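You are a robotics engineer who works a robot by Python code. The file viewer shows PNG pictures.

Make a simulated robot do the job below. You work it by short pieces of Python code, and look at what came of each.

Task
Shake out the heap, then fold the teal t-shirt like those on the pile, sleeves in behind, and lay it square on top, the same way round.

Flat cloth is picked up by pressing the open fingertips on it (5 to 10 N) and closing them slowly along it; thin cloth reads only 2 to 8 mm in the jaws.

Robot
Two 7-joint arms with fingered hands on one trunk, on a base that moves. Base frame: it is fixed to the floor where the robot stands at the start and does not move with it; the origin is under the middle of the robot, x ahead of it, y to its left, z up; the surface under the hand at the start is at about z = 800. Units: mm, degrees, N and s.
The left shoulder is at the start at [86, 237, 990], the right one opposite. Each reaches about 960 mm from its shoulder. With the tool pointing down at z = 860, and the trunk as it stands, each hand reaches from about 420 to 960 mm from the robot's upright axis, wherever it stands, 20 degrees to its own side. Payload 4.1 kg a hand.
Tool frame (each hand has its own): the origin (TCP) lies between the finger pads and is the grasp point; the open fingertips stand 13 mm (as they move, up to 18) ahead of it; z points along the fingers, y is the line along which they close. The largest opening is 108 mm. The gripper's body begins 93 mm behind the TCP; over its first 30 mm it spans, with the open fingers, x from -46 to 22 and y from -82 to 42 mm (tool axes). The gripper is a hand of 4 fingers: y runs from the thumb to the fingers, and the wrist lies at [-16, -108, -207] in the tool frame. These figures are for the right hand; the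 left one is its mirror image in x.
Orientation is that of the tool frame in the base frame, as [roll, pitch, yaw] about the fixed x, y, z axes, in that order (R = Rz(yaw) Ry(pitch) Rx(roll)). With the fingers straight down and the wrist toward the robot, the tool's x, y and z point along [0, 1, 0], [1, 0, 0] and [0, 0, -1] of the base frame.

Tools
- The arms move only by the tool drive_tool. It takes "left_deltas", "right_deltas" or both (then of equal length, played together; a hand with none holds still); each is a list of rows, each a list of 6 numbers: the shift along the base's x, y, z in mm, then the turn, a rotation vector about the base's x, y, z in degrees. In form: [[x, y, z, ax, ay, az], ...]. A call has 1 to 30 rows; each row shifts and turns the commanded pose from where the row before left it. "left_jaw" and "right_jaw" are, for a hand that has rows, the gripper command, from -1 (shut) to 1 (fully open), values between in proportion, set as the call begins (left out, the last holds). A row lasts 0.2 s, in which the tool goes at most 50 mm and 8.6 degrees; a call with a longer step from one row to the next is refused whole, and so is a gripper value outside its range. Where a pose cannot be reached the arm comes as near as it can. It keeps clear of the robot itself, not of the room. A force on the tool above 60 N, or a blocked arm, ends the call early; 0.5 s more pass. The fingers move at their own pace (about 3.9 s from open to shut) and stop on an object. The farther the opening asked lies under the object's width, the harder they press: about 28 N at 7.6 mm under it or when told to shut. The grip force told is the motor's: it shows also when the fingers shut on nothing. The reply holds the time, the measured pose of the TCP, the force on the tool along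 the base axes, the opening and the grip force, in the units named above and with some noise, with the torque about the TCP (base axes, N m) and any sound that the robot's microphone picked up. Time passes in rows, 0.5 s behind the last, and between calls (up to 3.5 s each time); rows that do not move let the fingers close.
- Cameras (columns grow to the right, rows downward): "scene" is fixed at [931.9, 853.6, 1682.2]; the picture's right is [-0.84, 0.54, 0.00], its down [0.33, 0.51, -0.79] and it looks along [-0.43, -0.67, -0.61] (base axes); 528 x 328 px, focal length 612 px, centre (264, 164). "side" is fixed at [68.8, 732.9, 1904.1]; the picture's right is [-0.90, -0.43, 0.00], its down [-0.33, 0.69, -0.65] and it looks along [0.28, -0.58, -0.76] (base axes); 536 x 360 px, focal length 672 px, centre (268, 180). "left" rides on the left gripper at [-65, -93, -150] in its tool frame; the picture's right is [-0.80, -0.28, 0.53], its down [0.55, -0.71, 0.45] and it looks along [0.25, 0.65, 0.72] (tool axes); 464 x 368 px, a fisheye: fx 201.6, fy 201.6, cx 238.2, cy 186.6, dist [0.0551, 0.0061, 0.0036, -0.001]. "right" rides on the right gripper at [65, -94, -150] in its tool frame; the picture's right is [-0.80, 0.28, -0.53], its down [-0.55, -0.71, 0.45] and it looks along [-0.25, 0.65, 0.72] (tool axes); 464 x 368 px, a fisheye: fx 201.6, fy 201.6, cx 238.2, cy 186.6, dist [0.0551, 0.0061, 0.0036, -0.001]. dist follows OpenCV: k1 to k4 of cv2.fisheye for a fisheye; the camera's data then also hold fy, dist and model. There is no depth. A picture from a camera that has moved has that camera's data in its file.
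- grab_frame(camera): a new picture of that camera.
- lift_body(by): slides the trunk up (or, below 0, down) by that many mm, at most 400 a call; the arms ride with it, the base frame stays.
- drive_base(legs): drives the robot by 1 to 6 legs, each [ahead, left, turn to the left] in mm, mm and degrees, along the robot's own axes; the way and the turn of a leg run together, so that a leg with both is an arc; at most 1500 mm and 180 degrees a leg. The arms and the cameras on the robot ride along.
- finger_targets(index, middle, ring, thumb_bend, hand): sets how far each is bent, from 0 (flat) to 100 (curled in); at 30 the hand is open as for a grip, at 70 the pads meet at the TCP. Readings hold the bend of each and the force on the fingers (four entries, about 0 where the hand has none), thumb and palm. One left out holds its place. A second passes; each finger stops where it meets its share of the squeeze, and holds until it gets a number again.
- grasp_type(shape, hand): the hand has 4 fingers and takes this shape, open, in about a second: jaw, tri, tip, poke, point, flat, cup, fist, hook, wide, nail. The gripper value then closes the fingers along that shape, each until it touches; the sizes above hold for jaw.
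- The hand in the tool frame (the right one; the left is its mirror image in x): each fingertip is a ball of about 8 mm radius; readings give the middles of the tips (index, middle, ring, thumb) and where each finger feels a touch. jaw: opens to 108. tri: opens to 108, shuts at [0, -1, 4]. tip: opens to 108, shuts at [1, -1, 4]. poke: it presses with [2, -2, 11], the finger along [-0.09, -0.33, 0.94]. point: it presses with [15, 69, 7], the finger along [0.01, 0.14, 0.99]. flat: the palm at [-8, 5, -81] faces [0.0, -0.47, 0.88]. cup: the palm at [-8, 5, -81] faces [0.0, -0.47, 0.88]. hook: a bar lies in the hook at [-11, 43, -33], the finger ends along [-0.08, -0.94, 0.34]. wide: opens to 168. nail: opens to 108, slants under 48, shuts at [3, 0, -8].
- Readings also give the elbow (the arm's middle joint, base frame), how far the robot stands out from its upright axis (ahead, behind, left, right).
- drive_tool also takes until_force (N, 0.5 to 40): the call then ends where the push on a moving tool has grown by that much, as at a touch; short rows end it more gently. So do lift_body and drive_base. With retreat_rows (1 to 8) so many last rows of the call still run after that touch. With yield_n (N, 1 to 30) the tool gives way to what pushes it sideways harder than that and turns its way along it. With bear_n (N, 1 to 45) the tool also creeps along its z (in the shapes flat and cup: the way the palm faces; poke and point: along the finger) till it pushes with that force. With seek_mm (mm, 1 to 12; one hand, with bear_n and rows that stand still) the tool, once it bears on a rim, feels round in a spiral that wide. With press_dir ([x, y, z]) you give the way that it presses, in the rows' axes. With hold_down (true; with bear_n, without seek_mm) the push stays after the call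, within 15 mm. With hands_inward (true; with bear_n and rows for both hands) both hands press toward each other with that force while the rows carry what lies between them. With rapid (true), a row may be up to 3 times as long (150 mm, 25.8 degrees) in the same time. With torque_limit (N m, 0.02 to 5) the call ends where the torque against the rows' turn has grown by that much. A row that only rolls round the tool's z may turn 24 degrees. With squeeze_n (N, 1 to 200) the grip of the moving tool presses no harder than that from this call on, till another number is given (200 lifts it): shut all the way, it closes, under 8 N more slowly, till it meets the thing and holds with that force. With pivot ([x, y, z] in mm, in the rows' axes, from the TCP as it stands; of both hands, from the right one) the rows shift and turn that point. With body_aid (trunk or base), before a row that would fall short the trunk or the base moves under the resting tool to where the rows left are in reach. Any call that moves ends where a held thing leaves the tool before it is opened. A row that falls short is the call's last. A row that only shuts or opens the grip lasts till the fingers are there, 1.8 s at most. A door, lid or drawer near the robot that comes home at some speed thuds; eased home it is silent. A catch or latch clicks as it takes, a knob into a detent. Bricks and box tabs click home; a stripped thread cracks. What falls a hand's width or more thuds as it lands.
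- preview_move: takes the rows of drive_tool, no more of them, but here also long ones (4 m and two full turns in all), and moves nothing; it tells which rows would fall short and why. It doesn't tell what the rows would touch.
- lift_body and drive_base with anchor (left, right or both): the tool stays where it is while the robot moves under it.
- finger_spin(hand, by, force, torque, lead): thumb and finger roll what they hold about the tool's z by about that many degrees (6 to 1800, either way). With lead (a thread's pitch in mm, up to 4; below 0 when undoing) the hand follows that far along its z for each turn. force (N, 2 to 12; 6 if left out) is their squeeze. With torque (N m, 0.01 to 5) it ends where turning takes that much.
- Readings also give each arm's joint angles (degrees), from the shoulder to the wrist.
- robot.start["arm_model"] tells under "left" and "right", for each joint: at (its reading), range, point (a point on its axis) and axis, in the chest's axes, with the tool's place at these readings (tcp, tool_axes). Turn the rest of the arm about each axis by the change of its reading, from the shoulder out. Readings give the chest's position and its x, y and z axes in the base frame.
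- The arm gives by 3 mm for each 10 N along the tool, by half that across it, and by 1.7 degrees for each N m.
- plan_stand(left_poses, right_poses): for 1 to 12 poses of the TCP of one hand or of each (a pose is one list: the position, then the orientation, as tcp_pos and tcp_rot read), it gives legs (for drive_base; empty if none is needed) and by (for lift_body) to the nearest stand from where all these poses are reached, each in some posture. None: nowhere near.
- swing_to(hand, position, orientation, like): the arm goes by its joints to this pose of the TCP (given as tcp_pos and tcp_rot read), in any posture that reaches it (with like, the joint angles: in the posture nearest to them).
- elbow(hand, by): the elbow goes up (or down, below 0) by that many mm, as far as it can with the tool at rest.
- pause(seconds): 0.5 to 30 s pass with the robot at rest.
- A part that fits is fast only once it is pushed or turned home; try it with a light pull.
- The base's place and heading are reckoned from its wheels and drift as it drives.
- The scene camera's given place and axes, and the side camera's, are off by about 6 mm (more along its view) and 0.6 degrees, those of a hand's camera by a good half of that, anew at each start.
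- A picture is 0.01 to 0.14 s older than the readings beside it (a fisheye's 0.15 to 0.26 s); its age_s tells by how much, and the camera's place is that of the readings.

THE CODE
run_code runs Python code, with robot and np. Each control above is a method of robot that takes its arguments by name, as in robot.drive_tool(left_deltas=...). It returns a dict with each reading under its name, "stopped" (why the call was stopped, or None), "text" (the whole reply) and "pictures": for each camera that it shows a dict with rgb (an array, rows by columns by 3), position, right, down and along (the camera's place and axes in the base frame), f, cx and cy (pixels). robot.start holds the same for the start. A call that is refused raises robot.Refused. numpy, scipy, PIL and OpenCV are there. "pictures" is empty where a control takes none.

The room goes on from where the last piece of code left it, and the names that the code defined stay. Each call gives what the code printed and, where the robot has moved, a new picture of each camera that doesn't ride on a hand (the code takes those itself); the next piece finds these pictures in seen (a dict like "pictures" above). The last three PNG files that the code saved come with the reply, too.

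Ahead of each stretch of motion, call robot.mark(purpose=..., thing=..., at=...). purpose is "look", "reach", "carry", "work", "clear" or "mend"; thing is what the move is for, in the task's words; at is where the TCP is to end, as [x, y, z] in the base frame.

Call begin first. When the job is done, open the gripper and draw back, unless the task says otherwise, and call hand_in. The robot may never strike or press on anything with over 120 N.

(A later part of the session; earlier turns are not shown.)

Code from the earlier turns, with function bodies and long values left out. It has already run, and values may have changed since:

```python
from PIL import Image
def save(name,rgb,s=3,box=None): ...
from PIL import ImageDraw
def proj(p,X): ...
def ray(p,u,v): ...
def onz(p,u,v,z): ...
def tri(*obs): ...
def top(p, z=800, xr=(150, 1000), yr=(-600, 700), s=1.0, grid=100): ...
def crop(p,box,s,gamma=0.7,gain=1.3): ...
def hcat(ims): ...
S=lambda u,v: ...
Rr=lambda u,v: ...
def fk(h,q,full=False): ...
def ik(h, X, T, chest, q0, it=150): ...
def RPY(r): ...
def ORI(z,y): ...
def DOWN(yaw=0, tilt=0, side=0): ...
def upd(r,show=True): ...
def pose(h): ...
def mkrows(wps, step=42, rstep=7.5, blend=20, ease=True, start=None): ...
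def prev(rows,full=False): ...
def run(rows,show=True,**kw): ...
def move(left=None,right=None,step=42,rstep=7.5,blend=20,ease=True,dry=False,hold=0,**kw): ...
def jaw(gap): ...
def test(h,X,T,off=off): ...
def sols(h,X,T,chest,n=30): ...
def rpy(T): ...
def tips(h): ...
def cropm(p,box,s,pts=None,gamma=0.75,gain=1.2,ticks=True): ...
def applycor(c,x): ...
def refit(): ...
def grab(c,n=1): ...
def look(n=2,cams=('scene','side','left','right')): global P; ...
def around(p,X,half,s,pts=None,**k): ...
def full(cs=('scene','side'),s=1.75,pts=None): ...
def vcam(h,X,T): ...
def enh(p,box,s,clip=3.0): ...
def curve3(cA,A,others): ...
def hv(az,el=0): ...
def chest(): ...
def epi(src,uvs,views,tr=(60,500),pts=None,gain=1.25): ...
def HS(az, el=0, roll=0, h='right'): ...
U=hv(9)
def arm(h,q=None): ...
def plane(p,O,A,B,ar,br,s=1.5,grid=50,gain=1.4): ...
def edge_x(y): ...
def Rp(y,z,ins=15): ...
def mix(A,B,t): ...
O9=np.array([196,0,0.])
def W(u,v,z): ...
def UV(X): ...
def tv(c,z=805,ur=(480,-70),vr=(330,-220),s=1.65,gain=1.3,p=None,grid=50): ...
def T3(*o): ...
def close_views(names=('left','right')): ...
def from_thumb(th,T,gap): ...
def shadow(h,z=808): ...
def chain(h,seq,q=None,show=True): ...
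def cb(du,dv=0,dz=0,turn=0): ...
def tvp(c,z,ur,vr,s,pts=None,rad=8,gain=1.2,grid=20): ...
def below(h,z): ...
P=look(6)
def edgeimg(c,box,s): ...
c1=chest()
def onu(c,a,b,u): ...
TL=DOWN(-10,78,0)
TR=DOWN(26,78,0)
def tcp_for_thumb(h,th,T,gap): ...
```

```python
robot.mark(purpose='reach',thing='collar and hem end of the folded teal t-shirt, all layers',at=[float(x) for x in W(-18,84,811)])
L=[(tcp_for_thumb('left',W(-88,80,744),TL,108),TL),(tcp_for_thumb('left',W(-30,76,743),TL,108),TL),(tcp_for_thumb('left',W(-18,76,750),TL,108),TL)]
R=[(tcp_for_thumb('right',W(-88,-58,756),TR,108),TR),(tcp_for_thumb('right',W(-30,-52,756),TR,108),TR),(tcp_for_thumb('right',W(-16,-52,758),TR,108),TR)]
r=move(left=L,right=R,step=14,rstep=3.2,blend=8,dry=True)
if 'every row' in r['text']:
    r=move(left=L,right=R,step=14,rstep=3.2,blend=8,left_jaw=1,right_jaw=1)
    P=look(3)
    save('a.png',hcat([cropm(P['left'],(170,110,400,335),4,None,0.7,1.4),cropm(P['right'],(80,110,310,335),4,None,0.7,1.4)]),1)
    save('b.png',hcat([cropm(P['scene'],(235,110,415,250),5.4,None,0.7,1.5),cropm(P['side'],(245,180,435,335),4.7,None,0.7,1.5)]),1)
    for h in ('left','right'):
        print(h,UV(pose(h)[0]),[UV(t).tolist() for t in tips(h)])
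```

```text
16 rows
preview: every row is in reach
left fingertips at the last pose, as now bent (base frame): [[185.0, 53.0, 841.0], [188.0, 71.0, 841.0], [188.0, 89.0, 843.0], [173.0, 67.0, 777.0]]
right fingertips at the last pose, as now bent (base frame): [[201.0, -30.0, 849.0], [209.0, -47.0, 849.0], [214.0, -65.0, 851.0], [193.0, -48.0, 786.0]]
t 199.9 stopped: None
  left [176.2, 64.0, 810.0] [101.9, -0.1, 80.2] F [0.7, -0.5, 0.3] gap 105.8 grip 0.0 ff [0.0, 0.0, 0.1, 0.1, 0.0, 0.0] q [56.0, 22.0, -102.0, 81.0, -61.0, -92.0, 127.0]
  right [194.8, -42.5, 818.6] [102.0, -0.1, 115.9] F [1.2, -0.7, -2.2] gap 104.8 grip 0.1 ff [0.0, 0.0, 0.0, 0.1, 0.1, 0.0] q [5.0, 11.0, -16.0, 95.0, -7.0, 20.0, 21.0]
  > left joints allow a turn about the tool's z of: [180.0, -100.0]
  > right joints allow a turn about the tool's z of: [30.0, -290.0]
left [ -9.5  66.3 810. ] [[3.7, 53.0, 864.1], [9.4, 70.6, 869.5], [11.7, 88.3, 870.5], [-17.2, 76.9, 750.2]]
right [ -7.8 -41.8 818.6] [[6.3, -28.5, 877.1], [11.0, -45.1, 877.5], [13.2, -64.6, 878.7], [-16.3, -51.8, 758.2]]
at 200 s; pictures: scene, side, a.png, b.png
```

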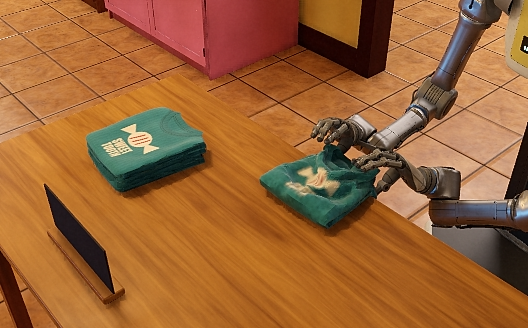

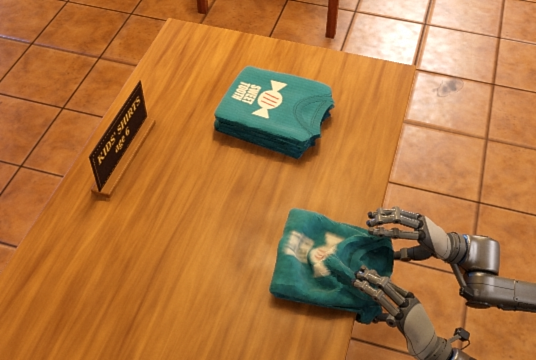

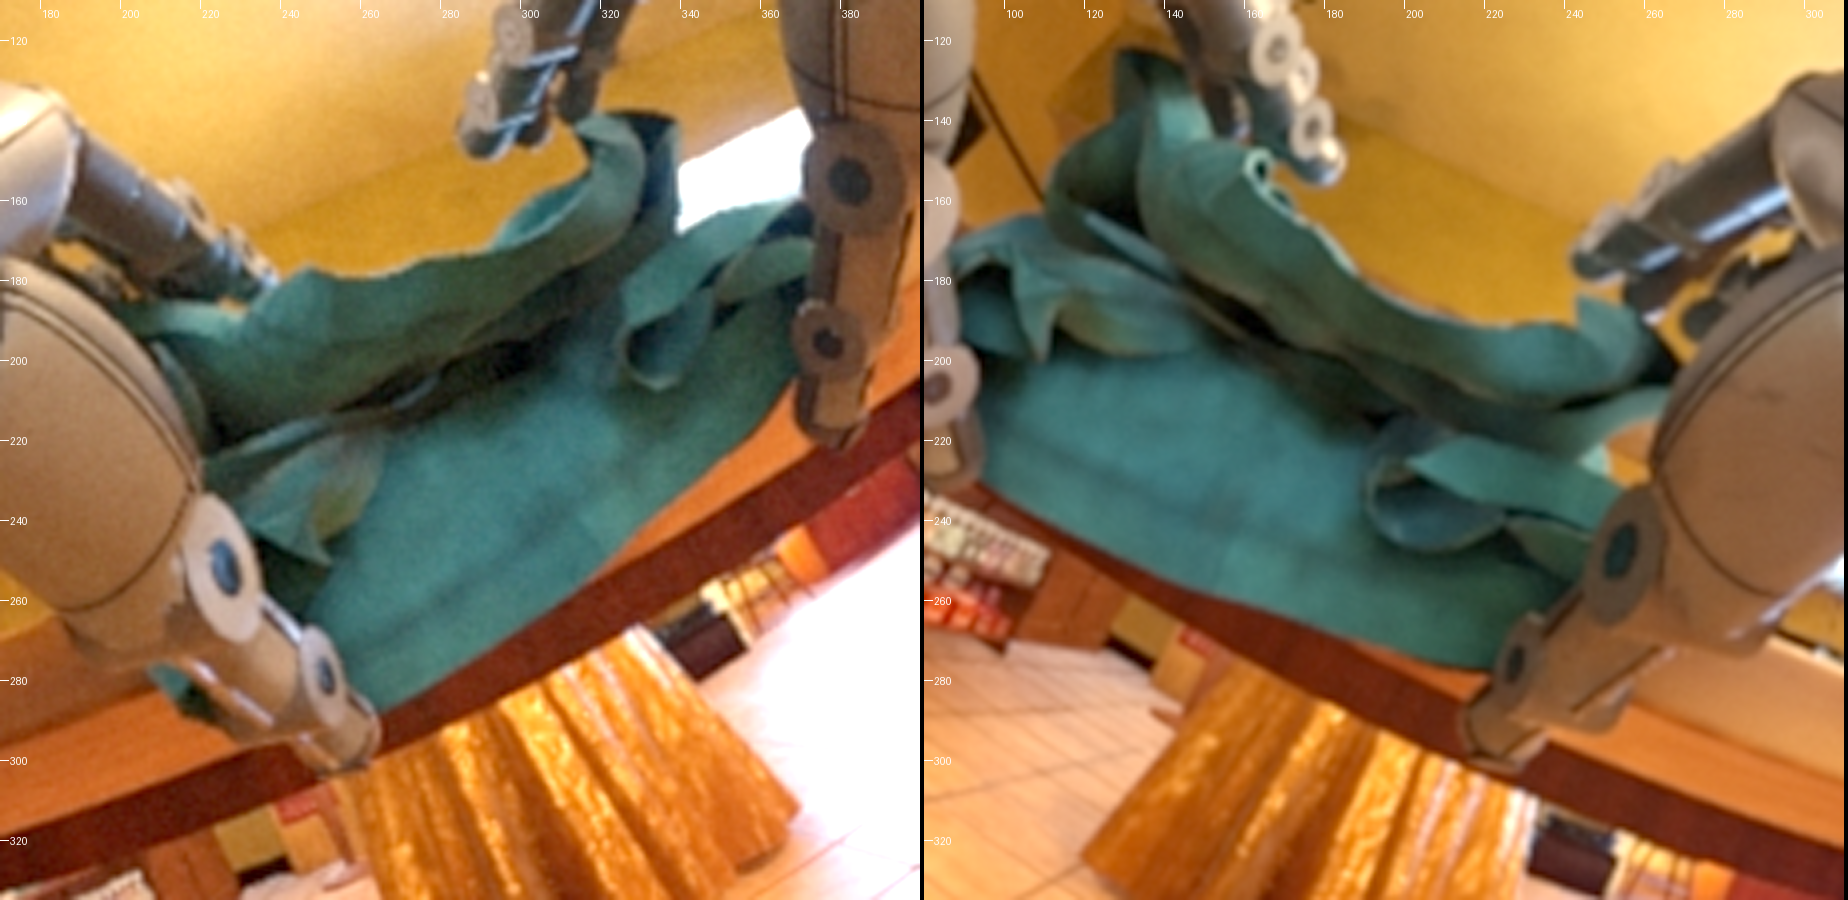

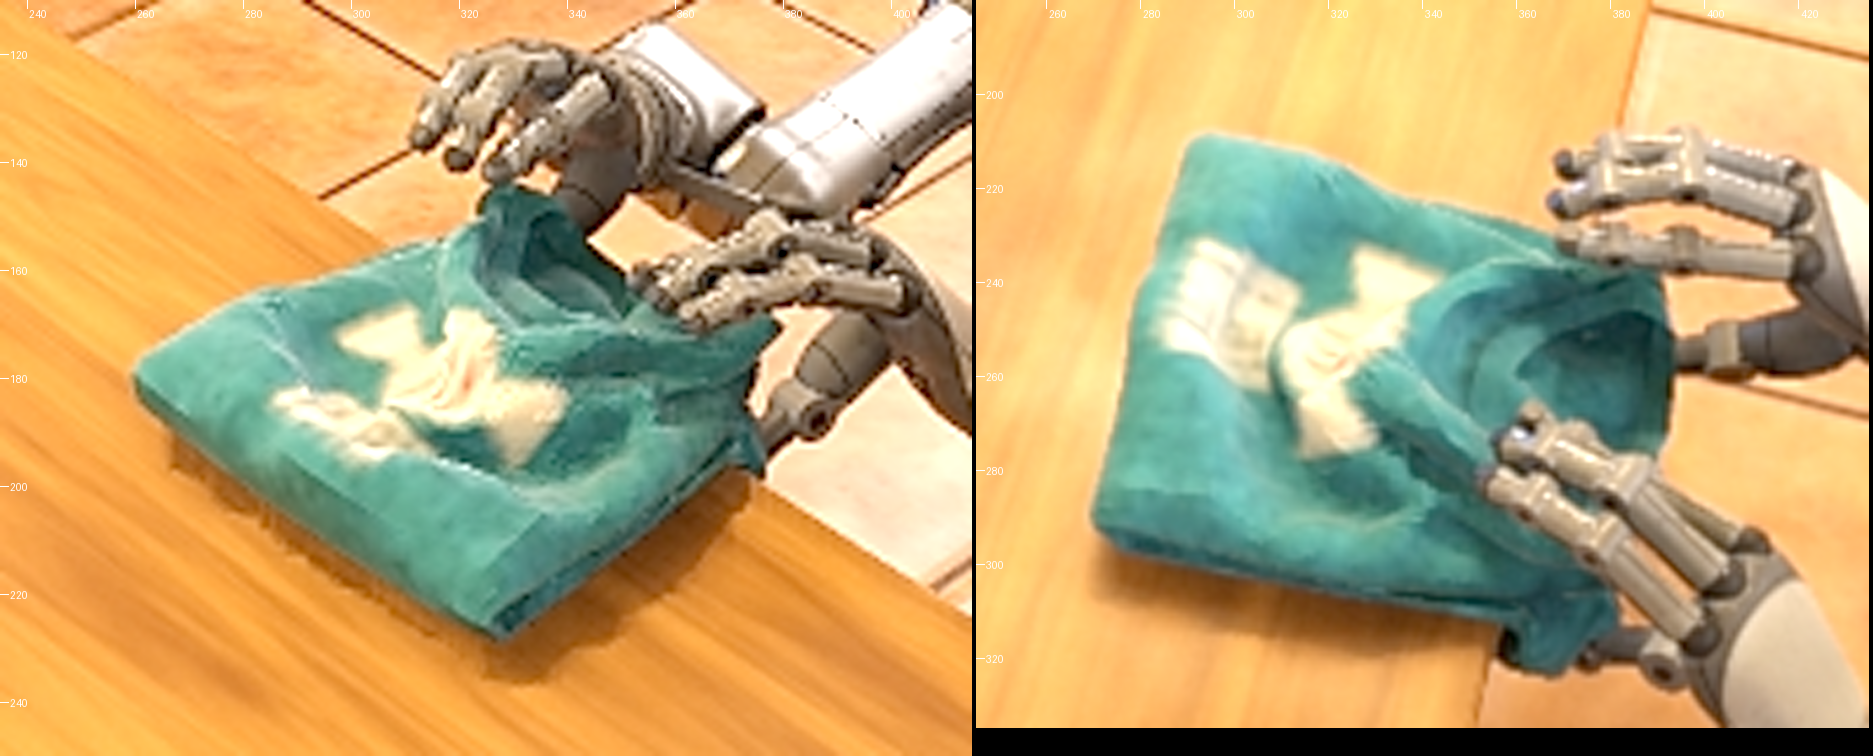

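```python
save('a.png',hcat([cropm(P['left'],(200,220,330,320),7,None,0.7,1.4),cropm(P['right'],(60,180,250,320),5,None,0.7,1.4)]),1)
for a,b in [(266,287),(280,280),(300,268),(320,253),(340,235),(360,215),(368,205)]:
    print('L',a,b,onu('left',a,b,-15),onu('left',a,b,-35))
for a,b in [(95,232),(110,240),(140,255),(170,263),(200,274),(220,278)]:
    print('R',a,b,onu('right',a,b,-15),onu('right',a,b,-35))
```

```text
L 266 287 [-15.   67.4 750.8] [-35.   66.3 750.6]
L 280 280 [-15.   54.6 751. ] [-35.   55.  750.8]
L 300 268 [-15.   35.5 752.3] [-35.   38.1 752. ]
L 320 253 [-15.   14.6 755.3] [-35.   19.6 754.6]
L 340 235 [-15.  -9. 760.] [-35.   -1.3 758.7]
L 360 215 [-15.  -36.1 765.8] [-35.  -25.3 763.8]
L 368 205 [-15.  -49.3 769.6] [-35.  -36.9 767.2]
R 95 232 [-15.   67.3 751.6] [-35.   56.3 752.4]
R 110 240 [-15.   51.  753.2] [-35.   41.9 753.8]
R 140 255 [-15.   21.2 755.9] [-35.   15.5 756.2]
R 170 263 [-15.   -4.  762.3] [-35.   -6.7 761.8]
R 200 274 [-15.  -29.8 765.4] [-35.  -29.5 764.6]
R 220 278 [-15.  -45.9 769.4] [-35.  -43.7 768.1]
at 200 s; pictures: a.png
```

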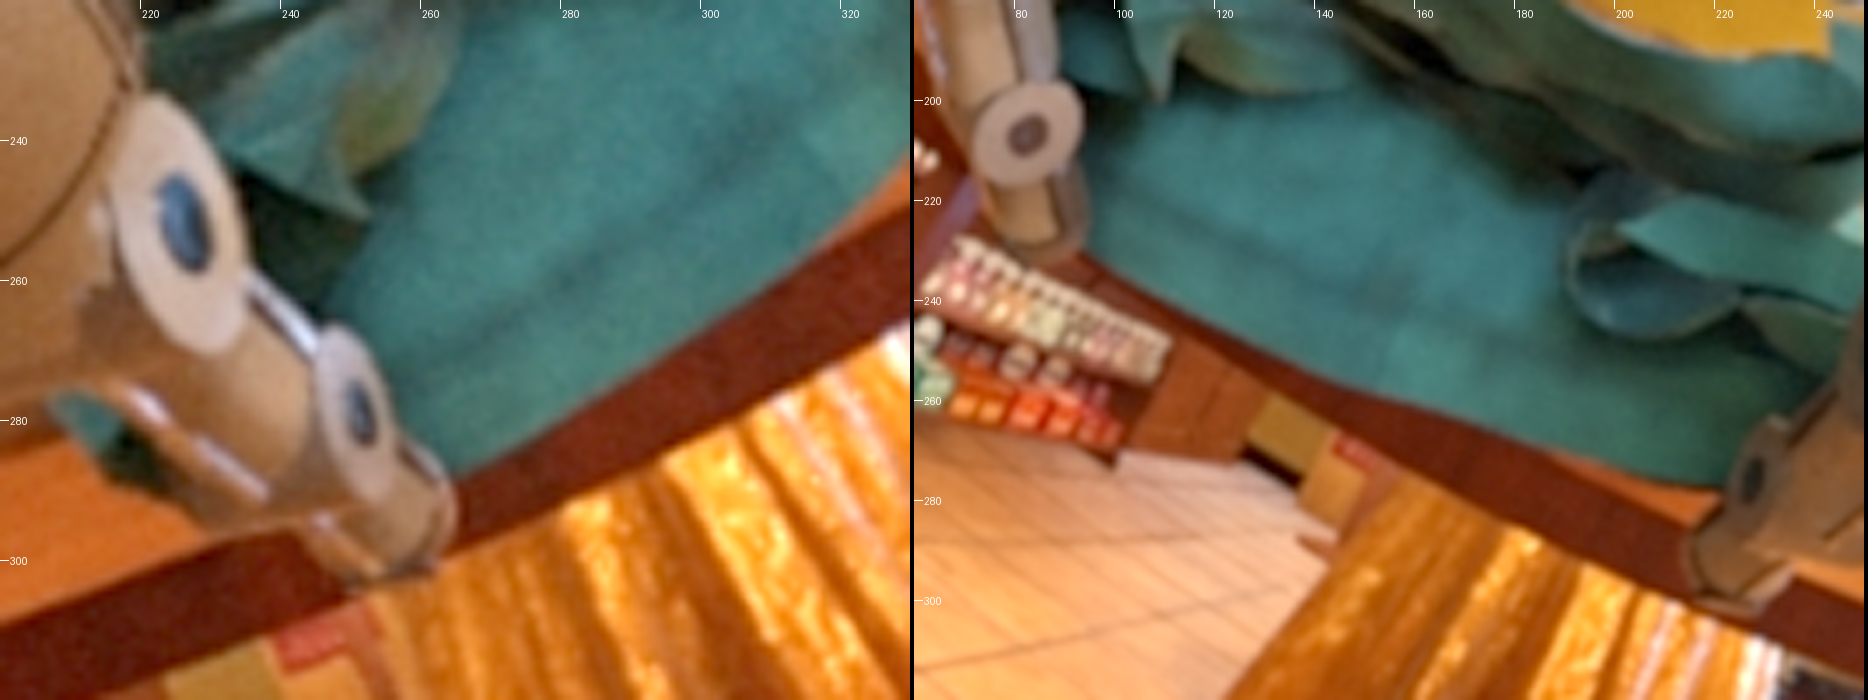

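```python
def TH(h,u,v,z,tilt,gap=106):
    T=DOWN(-10 if h=='left' else 26,tilt,0); return (tcp_for_thumb(h,W(u,v,z),T,gap),T)
L=[TH('left',-18,78,739,84),TH('left',4,77,739,92),TH('left',3,77,753,93),TH('left',-12,78,763,93),TH('left',-24,79,777,92),TH('left',-27,79,790,90),TH('left',-18,78,796,88)]
R=[TH('right',-16,-52,752,84),TH('right',5,-50,752,92),TH('right',4,-50,760,93),TH('right',-9,-51,765,93),TH('right',-17,-52,777,92),TH('right',-19,-52,791,90),TH('right',-12,-52,797,88)]
rows=mkrows({'left':L,'right':R},step=7,rstep=3,blend=2)
print(len(rows['left'])); r=prev(rows)
if 'every row' in r['text']:
    r=run(rows)
    P=look(3)
    save('a.png',hcat([cropm(P['left'],(170,110,400,335),4,None,0.7,1.4),cropm(P['right'],(60,110,290,335),4,None,0.7,1.4)]),1)
    save('b.png',hcat([cropm(P['scene'],(235,110,415,250),5.4,None,0.7,1.5),cropm(P['side'],(245,180,435,335),4.7,None,0.7,1.5)]),1)
    for h in ('left','right'):
        print(h,UV(pose(h)[0]),[UV(t).tolist() for t in tips(h)])
```

```text
17
preview: every row is in reach
left fingertips at the last pose, as now bent (base frame): [[170.0, 58.0, 914.0], [173.0, 75.0, 918.0], [173.0, 94.0, 919.0], [166.0, 74.0, 796.0]]
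right fingertips at the last pose, as now bent (base frame): [[192.0, -37.0, 918.0], [200.0, -53.0, 918.0], [204.0, -72.0, 919.0], [193.0, -54.0, 796.0]]
t 204.2 stopped: None
  left [165.0, 66.3, 856.2] [91.9, -0.2, 80.1] F [0.2, 0.2, 0.9] gap 105.8 grip 0.0 ff [0.0, 0.1, 0.0, 0.1, 0.0, 0.0] q [56.0, 23.0, -98.0, 82.0, -70.0, -95.0, 126.0]
  right [189.6, -46.6, 857.4] [91.8, 0.1, 115.9] F [1.3, -2.4, -3.4] gap 104.8 grip 0.0 ff [0.0, 0.0, 0.1, 0.0, 0.1, 0.0] q [6.0, 8.0, -13.0, 94.0, -8.0, 30.0, 20.0]
  > left joints allow a turn about the tool's z of: [180.0, -90.0]
  > right joints allow a turn about the tool's z of: [30.0, -210.0]
left [-20.2  70.3 856.2] [[-16.2, 60.1, 912.4], [-11.4, 78.0, 917.7], [-9.1, 95.7, 918.1], [-17.9, 77.7, 795.5]]
right [-13.6 -45.  857.4] [[-9.7, -34.6, 918.0], [-5.1, -51.2, 918.4], [-3.0, -70.8, 919.0], [-11.6, -52.1, 796.0]]
at 204 s; pictures: scene, side, a.png, b.png
```

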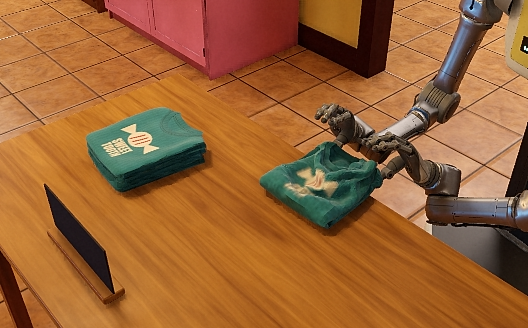

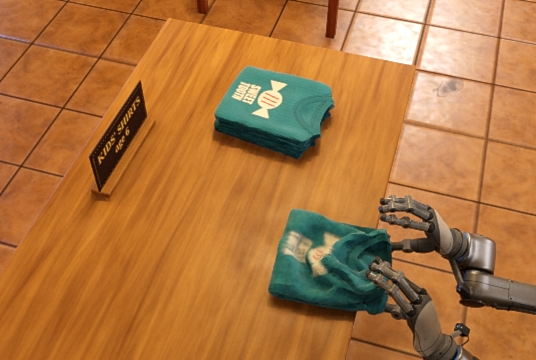

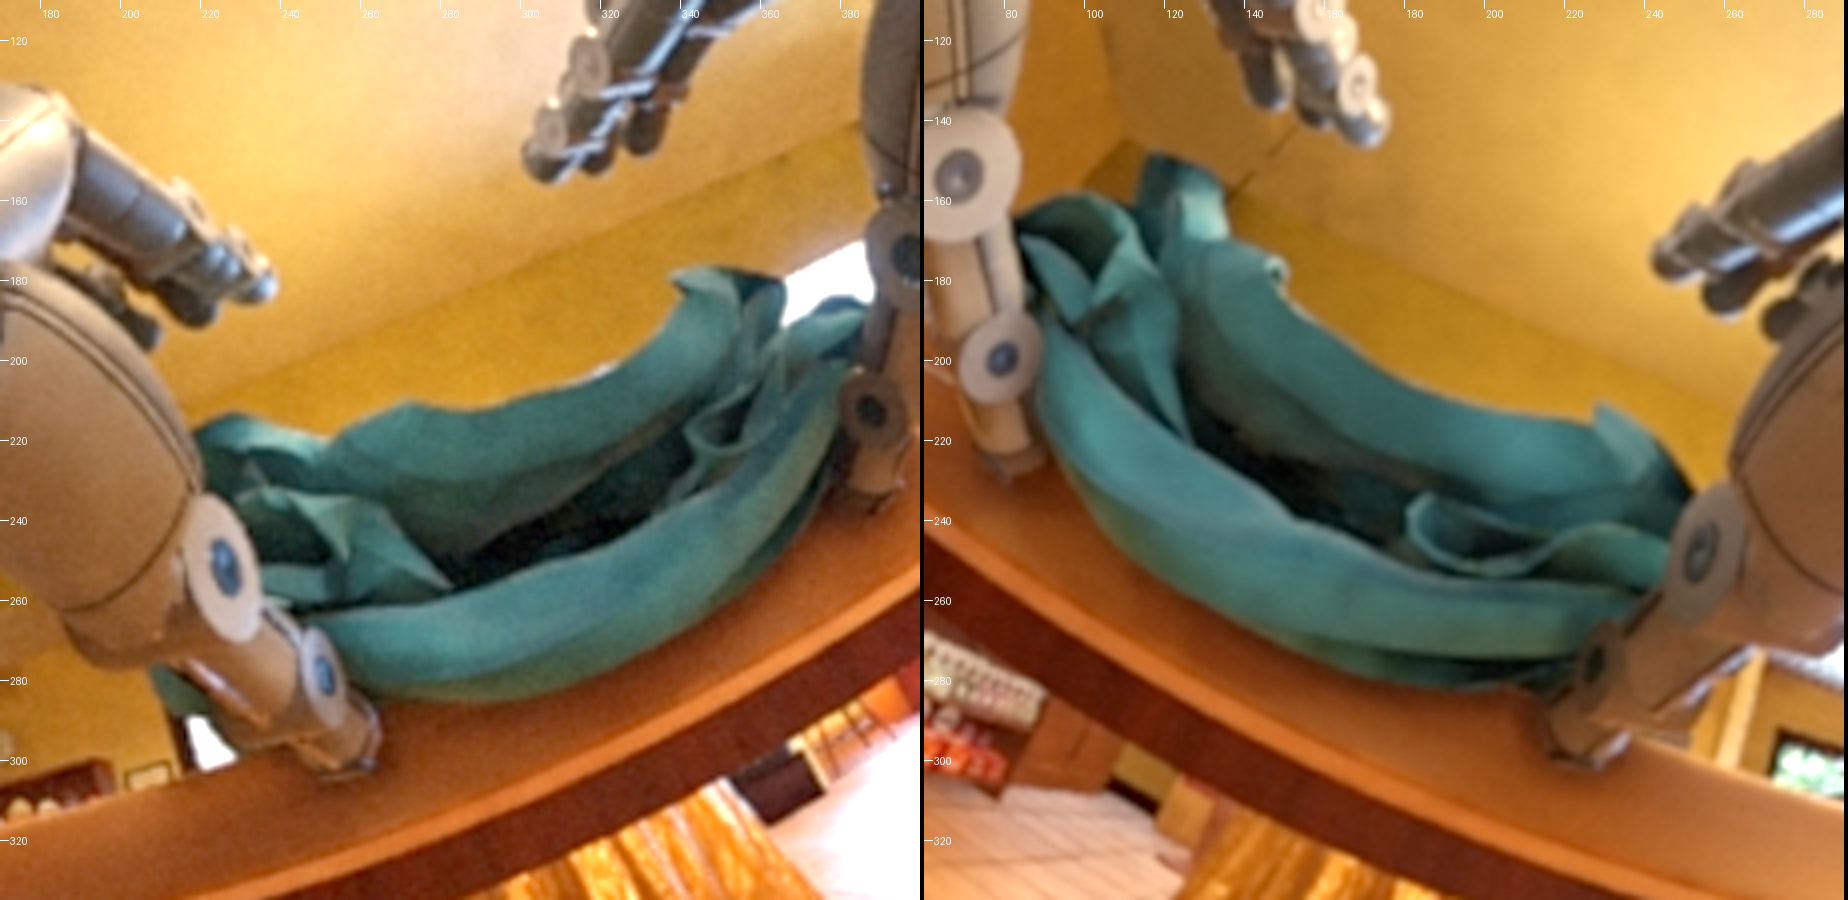

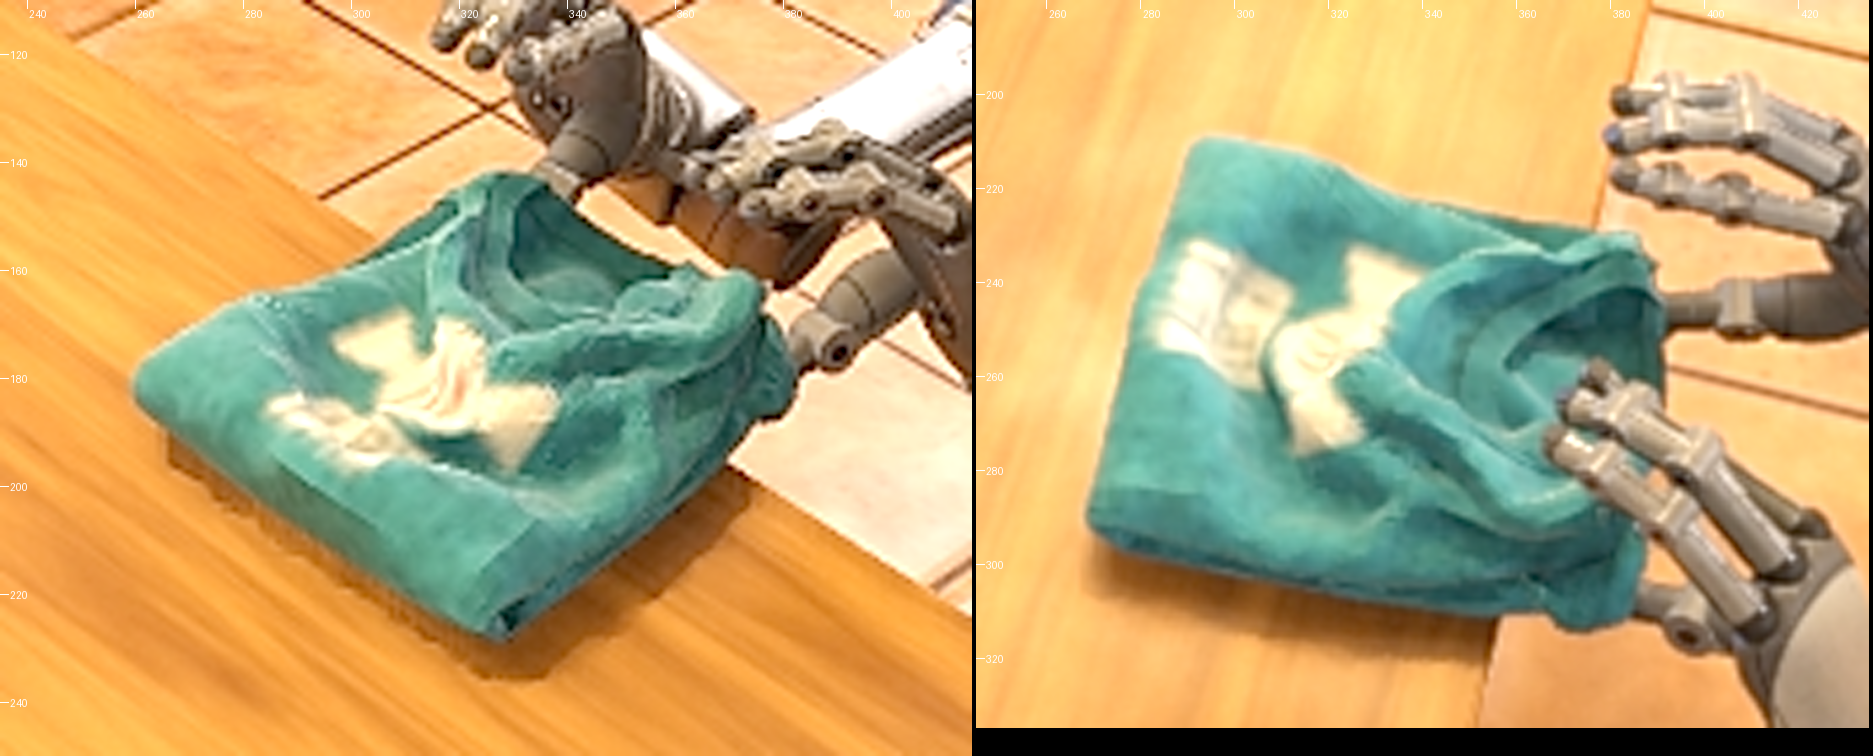

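```python
P=look(6)
def cimg(c,box,s,lines):
    im=Image.fromarray(cropm(P[c],box,s,None,0.75,1.9)); d=ImageDraw.Draw(im)
    for u,z,col in lines:
        X=np.array([W(u,v,z) for v in np.linspace(-150,200,60)])
        d.line([tuple(a) for a in (proj(P[c],X)-box[:2])*s],fill=col,width=1)
    return np.array(im)
save('a.png',cimg('left',(205,170,405,310),8,[(0,800,(255,0,0))]),1)
save('b.png',cimg('right',(65,145,265,310),7,[(0,800,(255,0,0))]),1)
save('c.png',hcat([cropm(P['scene'],(345,150,405,205),14,None,0.7,1.7),cropm(P['side'],(345,220,415,325),8,None,0.7,1.7)]),1)
```

```text
at 205 s; pictures: a.png, b.png, c.png
```

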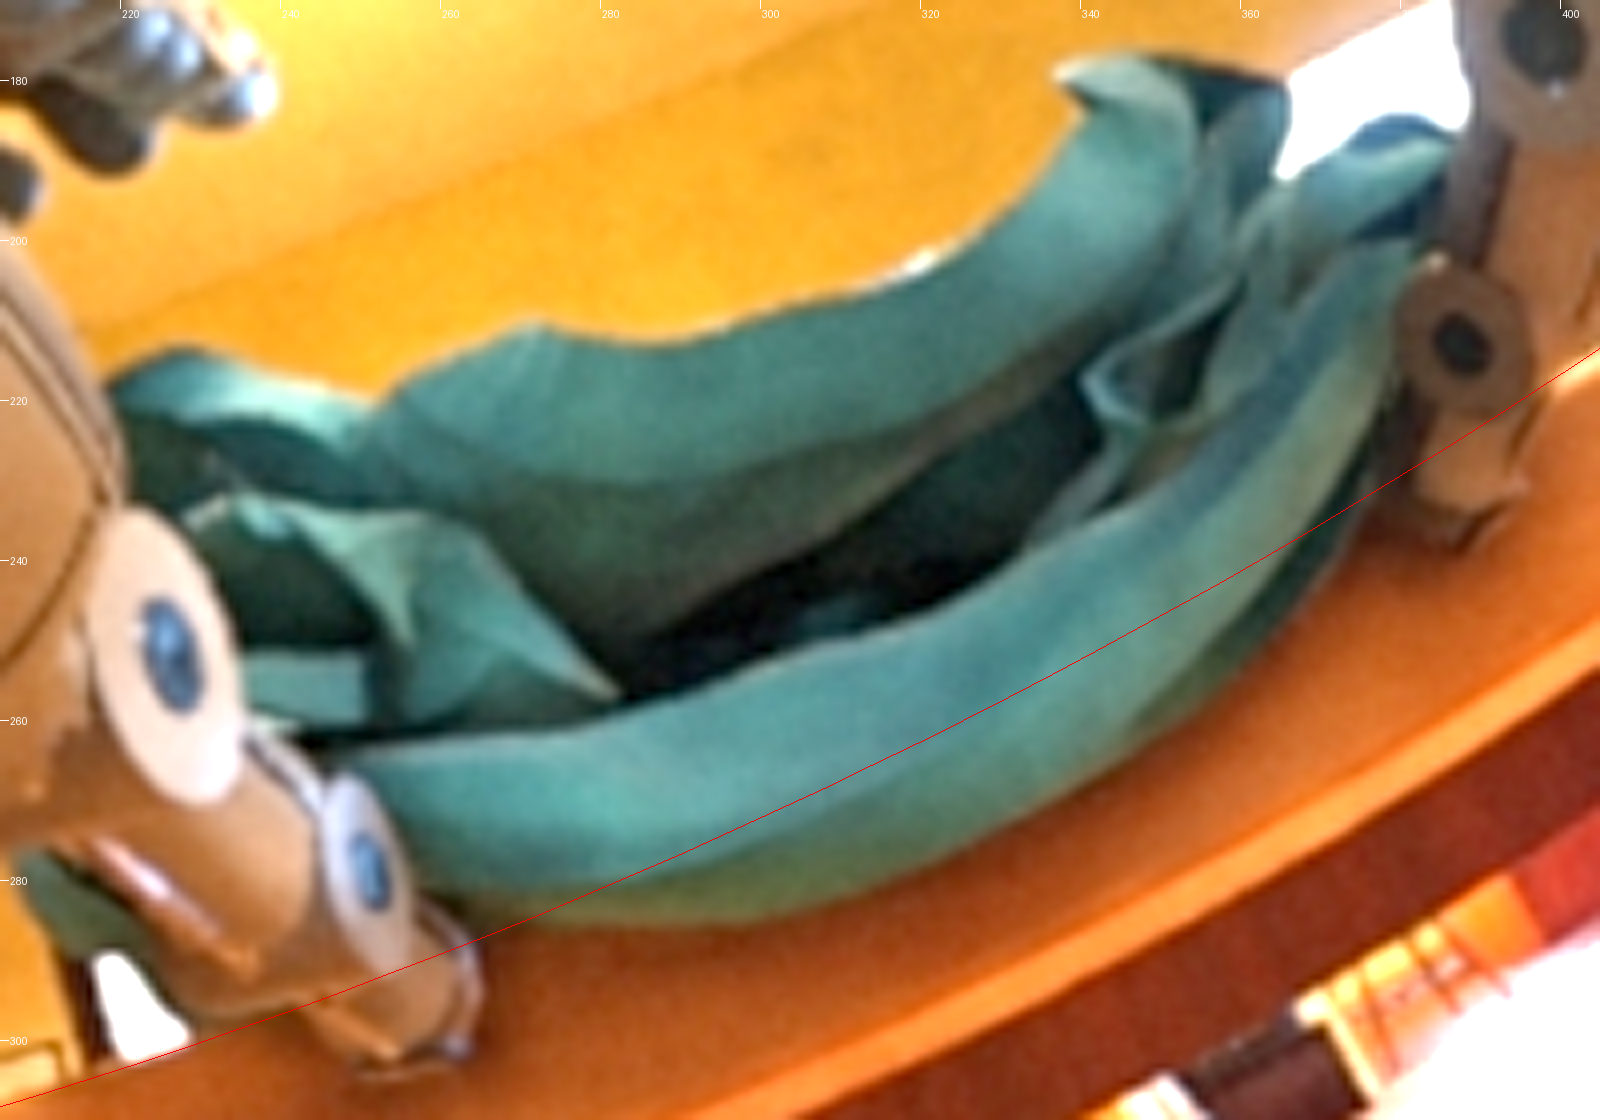

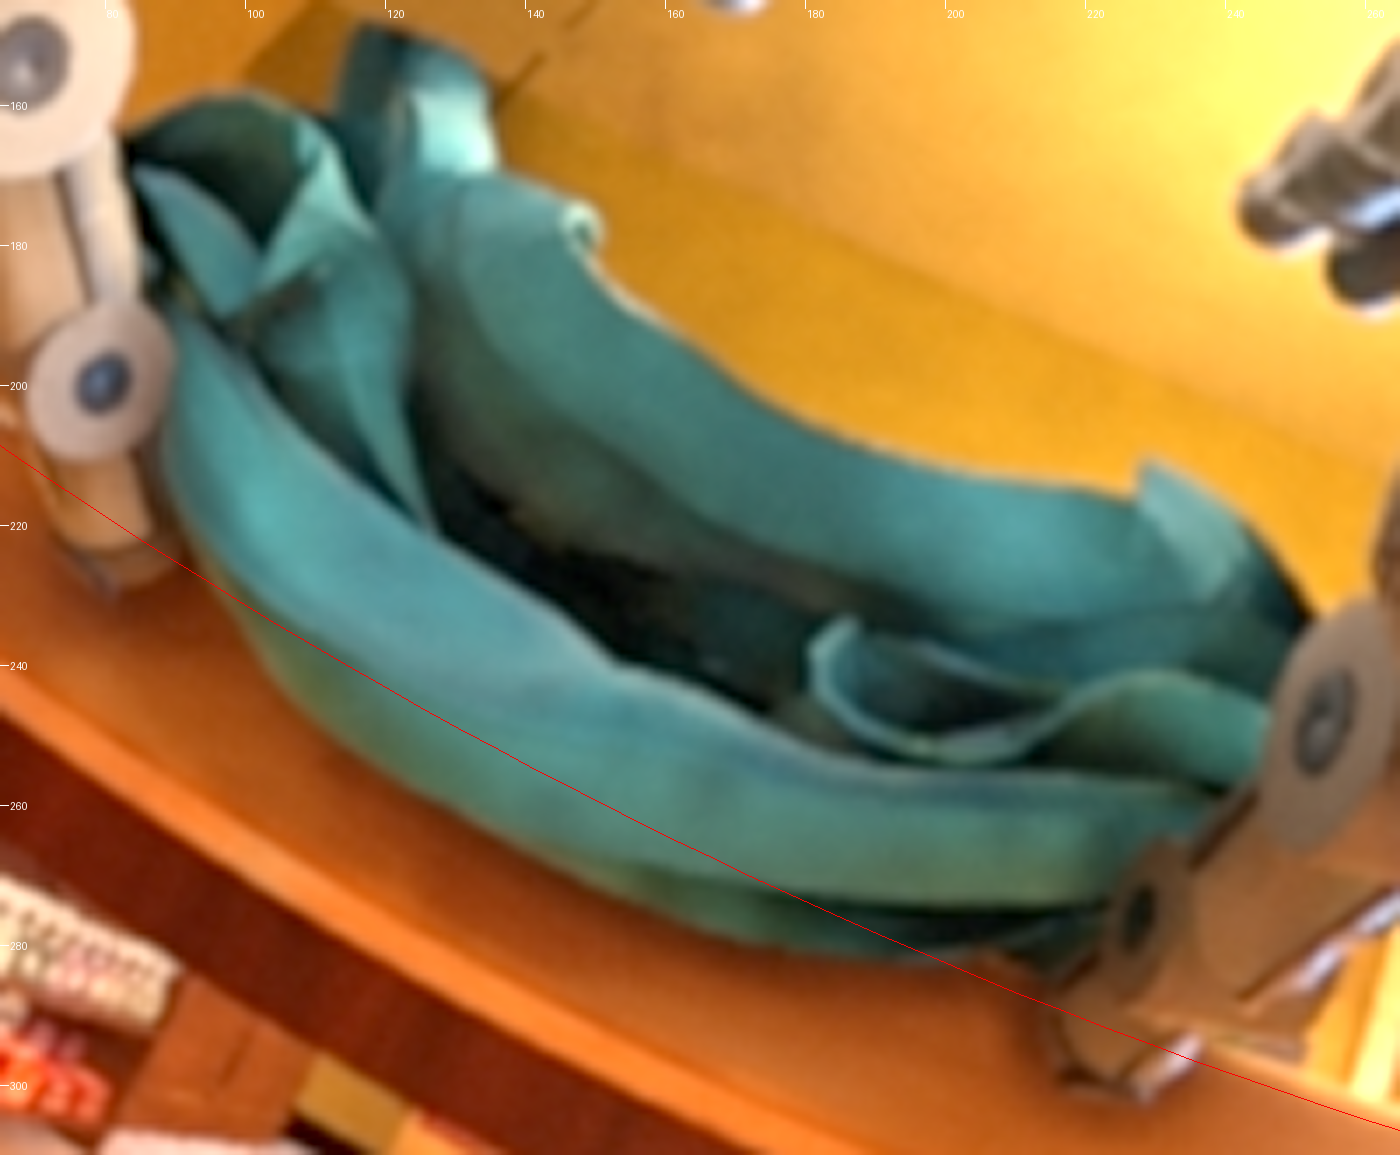

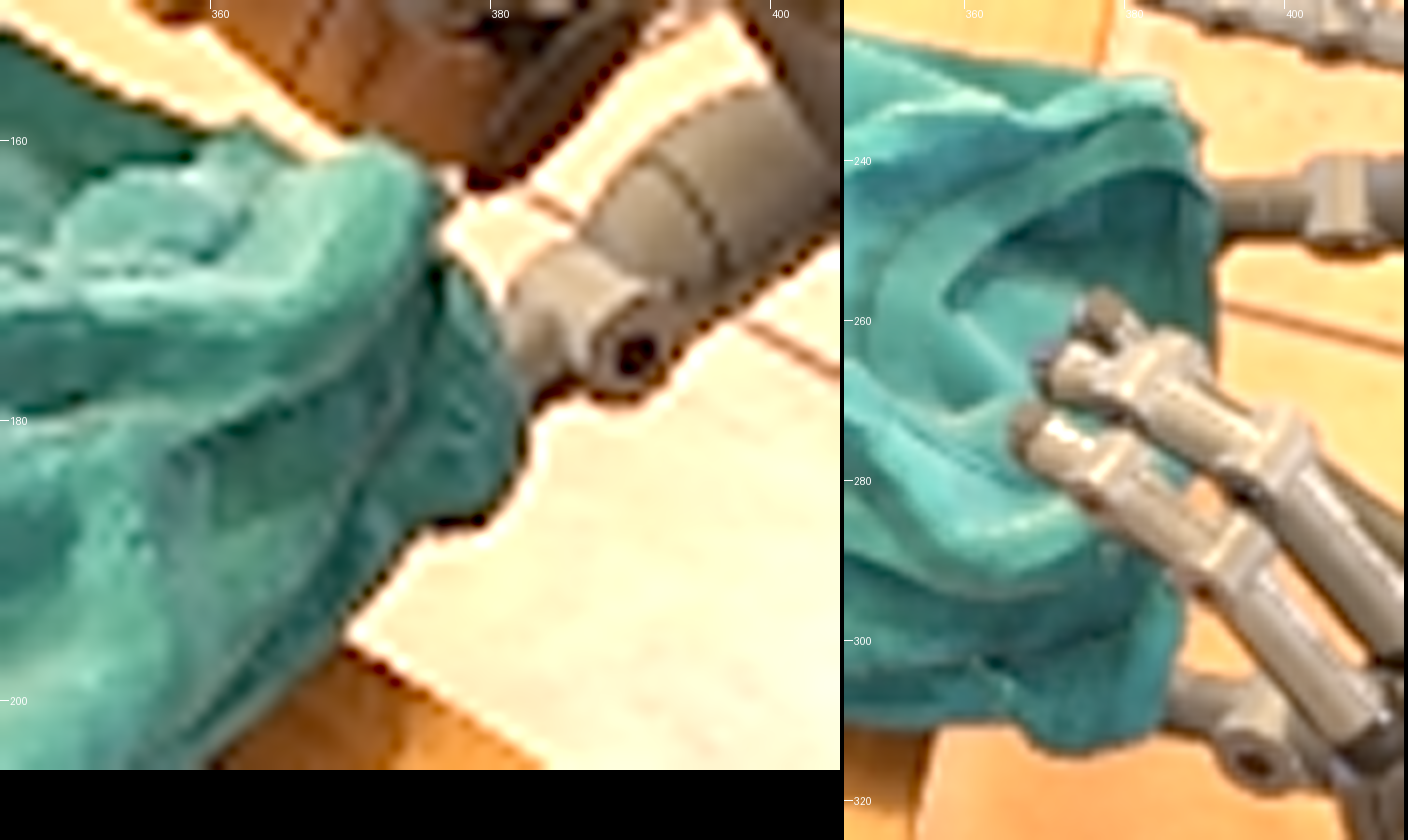

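```python
L=[TH('left',-20,76,805,88,48)]
R=[TH('right',-12,-48,805,88,48)]
rows={}
for h,w in (('left',L),('right',R)):
    d=(w[0][0]-pose(h)[0])/10; rows[h]=[list(np.round(d,2))+[0,0,0]]*10
    print(h,UV(w[0][0]))
r=run(rows,left_jaw=jaw(48),right_jaw=jaw(48))
P=look(4)
save('a.png',hcat([cropm(P['left'],(190,140,390,310),4.6,None,0.75,1.7),cropm(P['right'],(75,130,275,310),4.6,None,0.75,1.7)]),1)
save('b.png',hcat([cropm(P['scene'],(235,110,415,250),5.4,None,0.7,1.5),cropm(P['side'],(245,180,435,335),4.7,None,0.7,1.5)]),1)
for h in ('left','right'):
    print(h,UV(pose(h)[0]),[UV(t).tolist() for t in tips(h)])
```

```text
left [-23.1  74.1 836.6]
right [-15.  -46.  836.6]
t 207.0 stopped: None
  left [162.2, 69.8, 836.7] [91.9, -0.2, 80.1] F [1.6, -1.4, 0.6] gap 25.8 grip 1.8 ff [0.0, 0.0, 0.0, 0.0, 0.0, 0.0] q [54.0, 22.0, -99.0, 79.0, -71.0, -95.0, 128.0]
  right [188.7, -47.8, 836.2] [92.0, 0.0, 115.9] F [0.9, -0.5, -2.3] gap 47.2 grip 0.0 ff [0.0, 0.1, 0.0, 0.0, 0.0, 0.0] q [5.0, 8.0, -14.0, 91.0, -7.0, 32.0, 19.0]
  > left joints allow a turn about the tool's z of: [180.0, -90.0]
  > right joints allow a turn about the tool's z of: [30.0, -210.0]
left [-22.5  74.2 836.7] [[-21.0, 64.9, 855.8], [-14.8, 82.2, 855.4], [-12.8, 101.2, 851.7], [-20.3, 75.2, 816.6]]
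right [-14.7 -46.1 836.2] [[-11.3, -36.0, 867.1], [-7.1, -54.4, 866.9], [-5.3, -72.8, 868.1], [-11.7, -48.2, 804.2]]
at 207 s; pictures: scene, side, a.png, b.png
```

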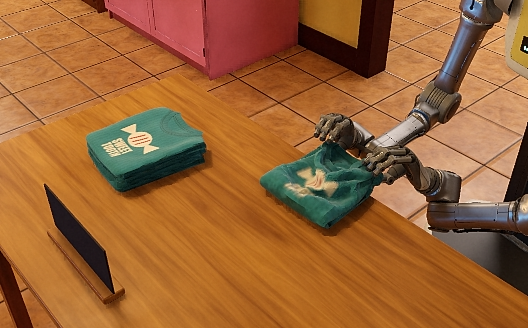

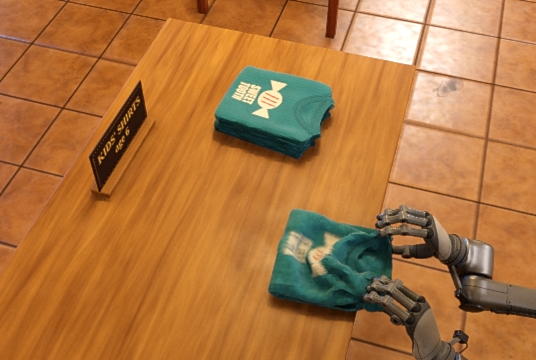

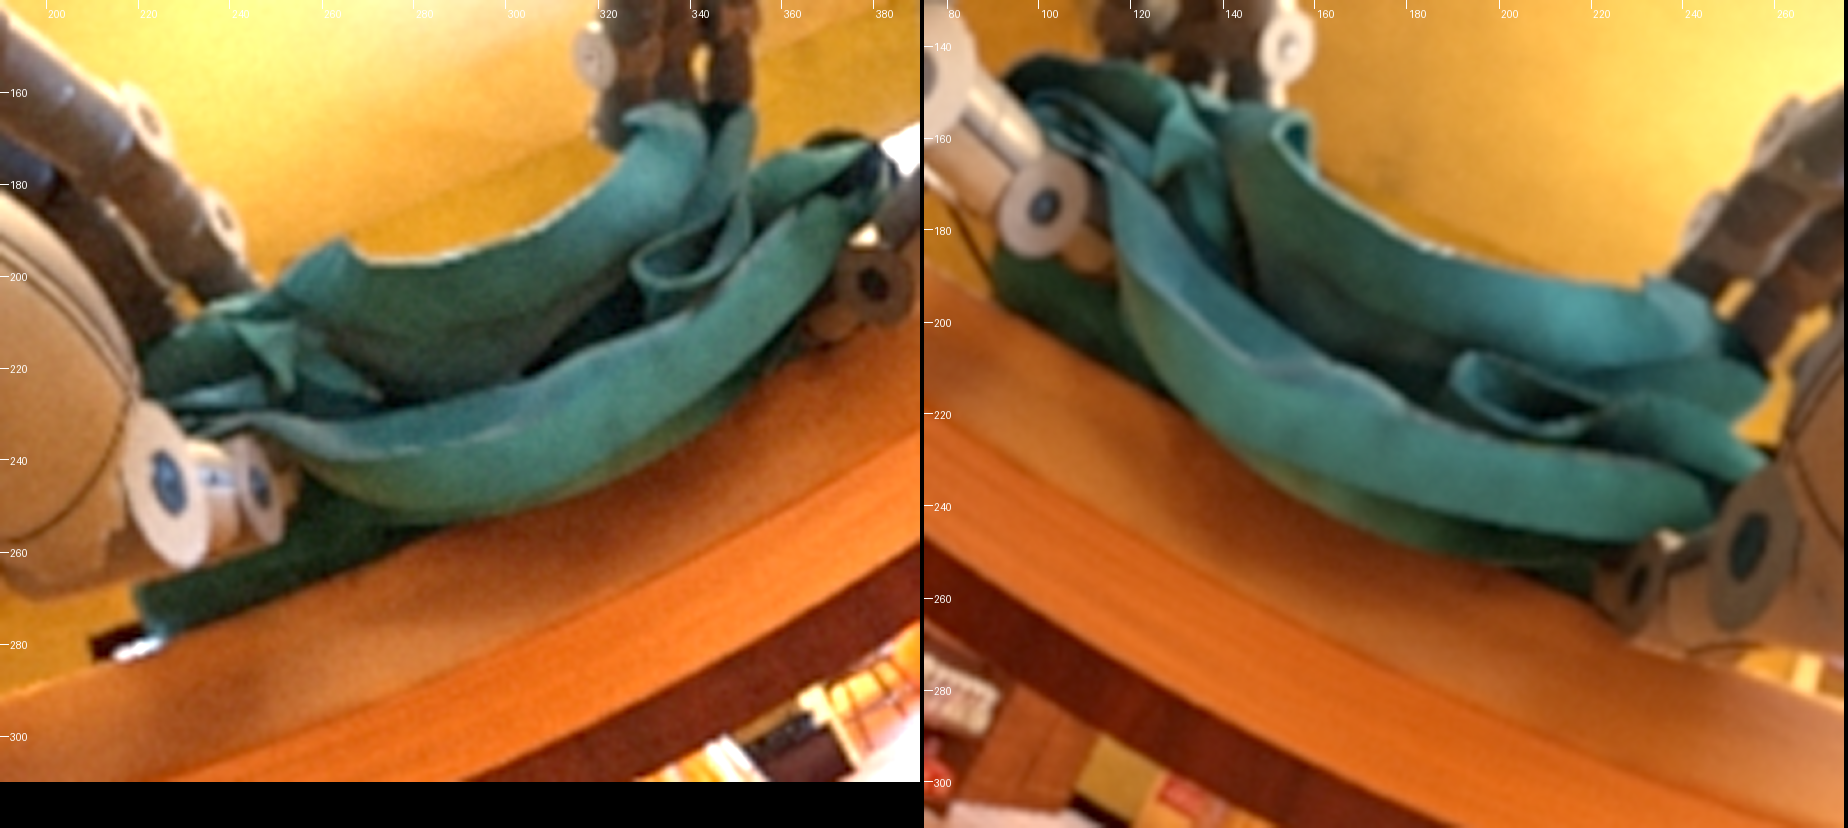

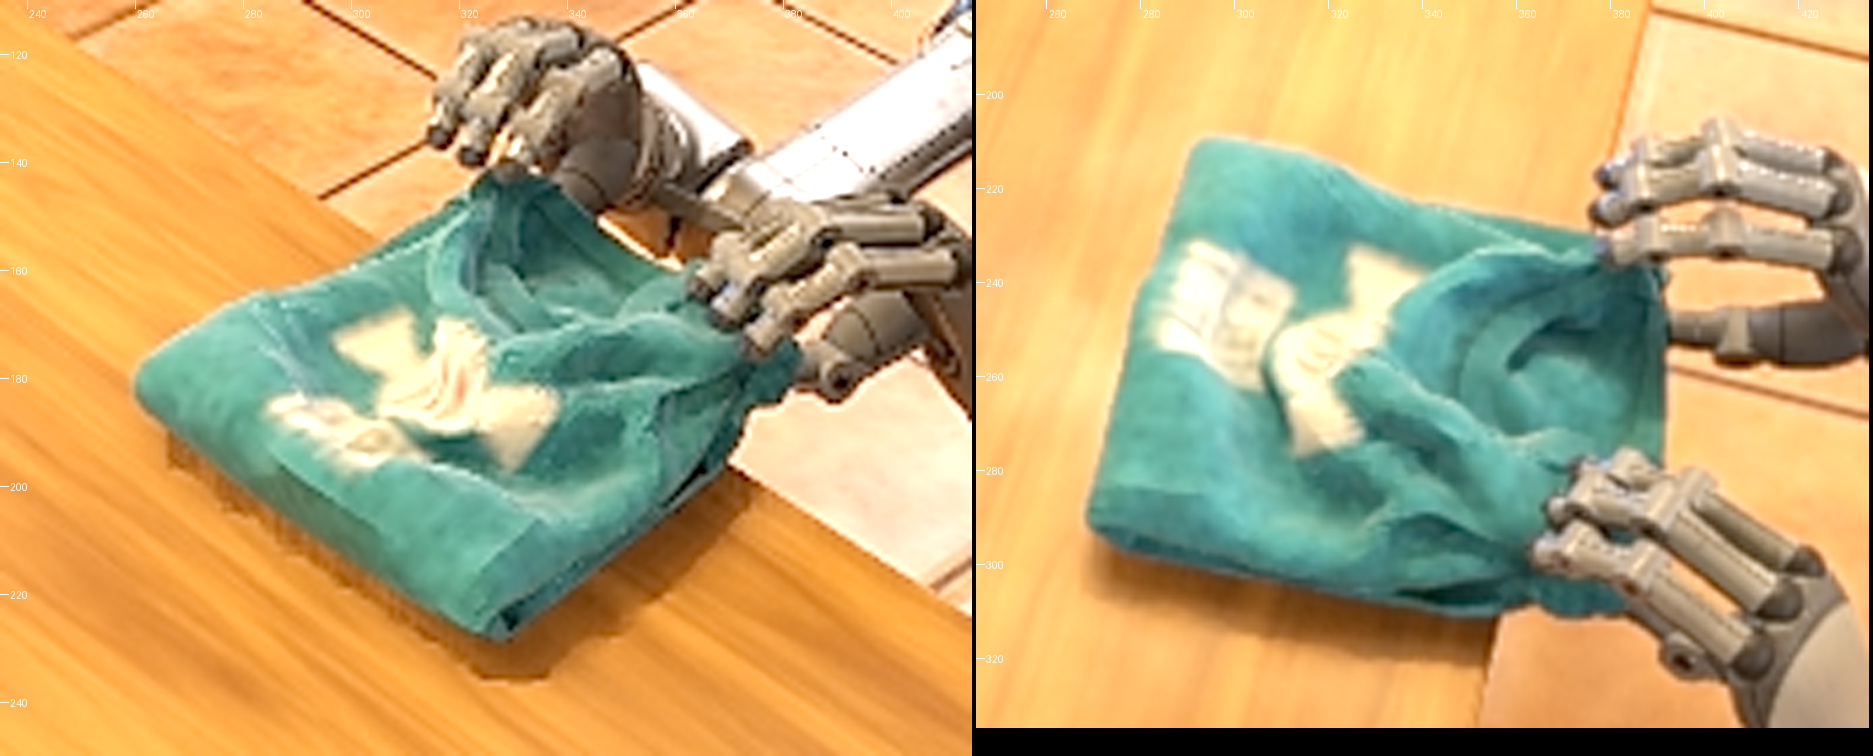

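```python
P=look(10,('left','right'))|{k:P[k] for k in ('scene','side')}
save('a.png',hcat([cropm(P['left'],(315,155,400,240),10.5,tips('right'),0.6,2.2),cropm(P['right'],(175,195,270,280),10.5,tips('right'),0.6,2.4)]),1)
save('b.png',hcat([cropm(P['left'],(205,185,300,280),9.5,tips('left'),0.6,2.2),cropm(P['right'],(80,130,175,225),9.5,tips('left'),0.6,2.2)]),1)
```

```text
Traceback (most recent call last):
  File "code105", line 1, in <module>
    P=look(10,('left','right'))|{k:P[k] for k in ('scene','side')}
                                   ~^^^
KeyError: 'scene'
at 208 s; pictures: none, as the robot has not moved
```

```python
P=look(8)
save('a.png',hcat([cropm(P['left'],(315,155,400,240),10.5,tips('right'),0.6,2.2),cropm(P['right'],(175,195,270,280),10.5,tips('right'),0.6,2.4)]),1)
save('b.png',hcat([cropm(P['left'],(205,185,300,280),9.5,tips('left'),0.6,2.2),cropm(P['right'],(80,130,175,225),9.5,tips('left'),0.6,2.2)]),1)
```

```text
at 208 s; pictures: a.png, b.png
```

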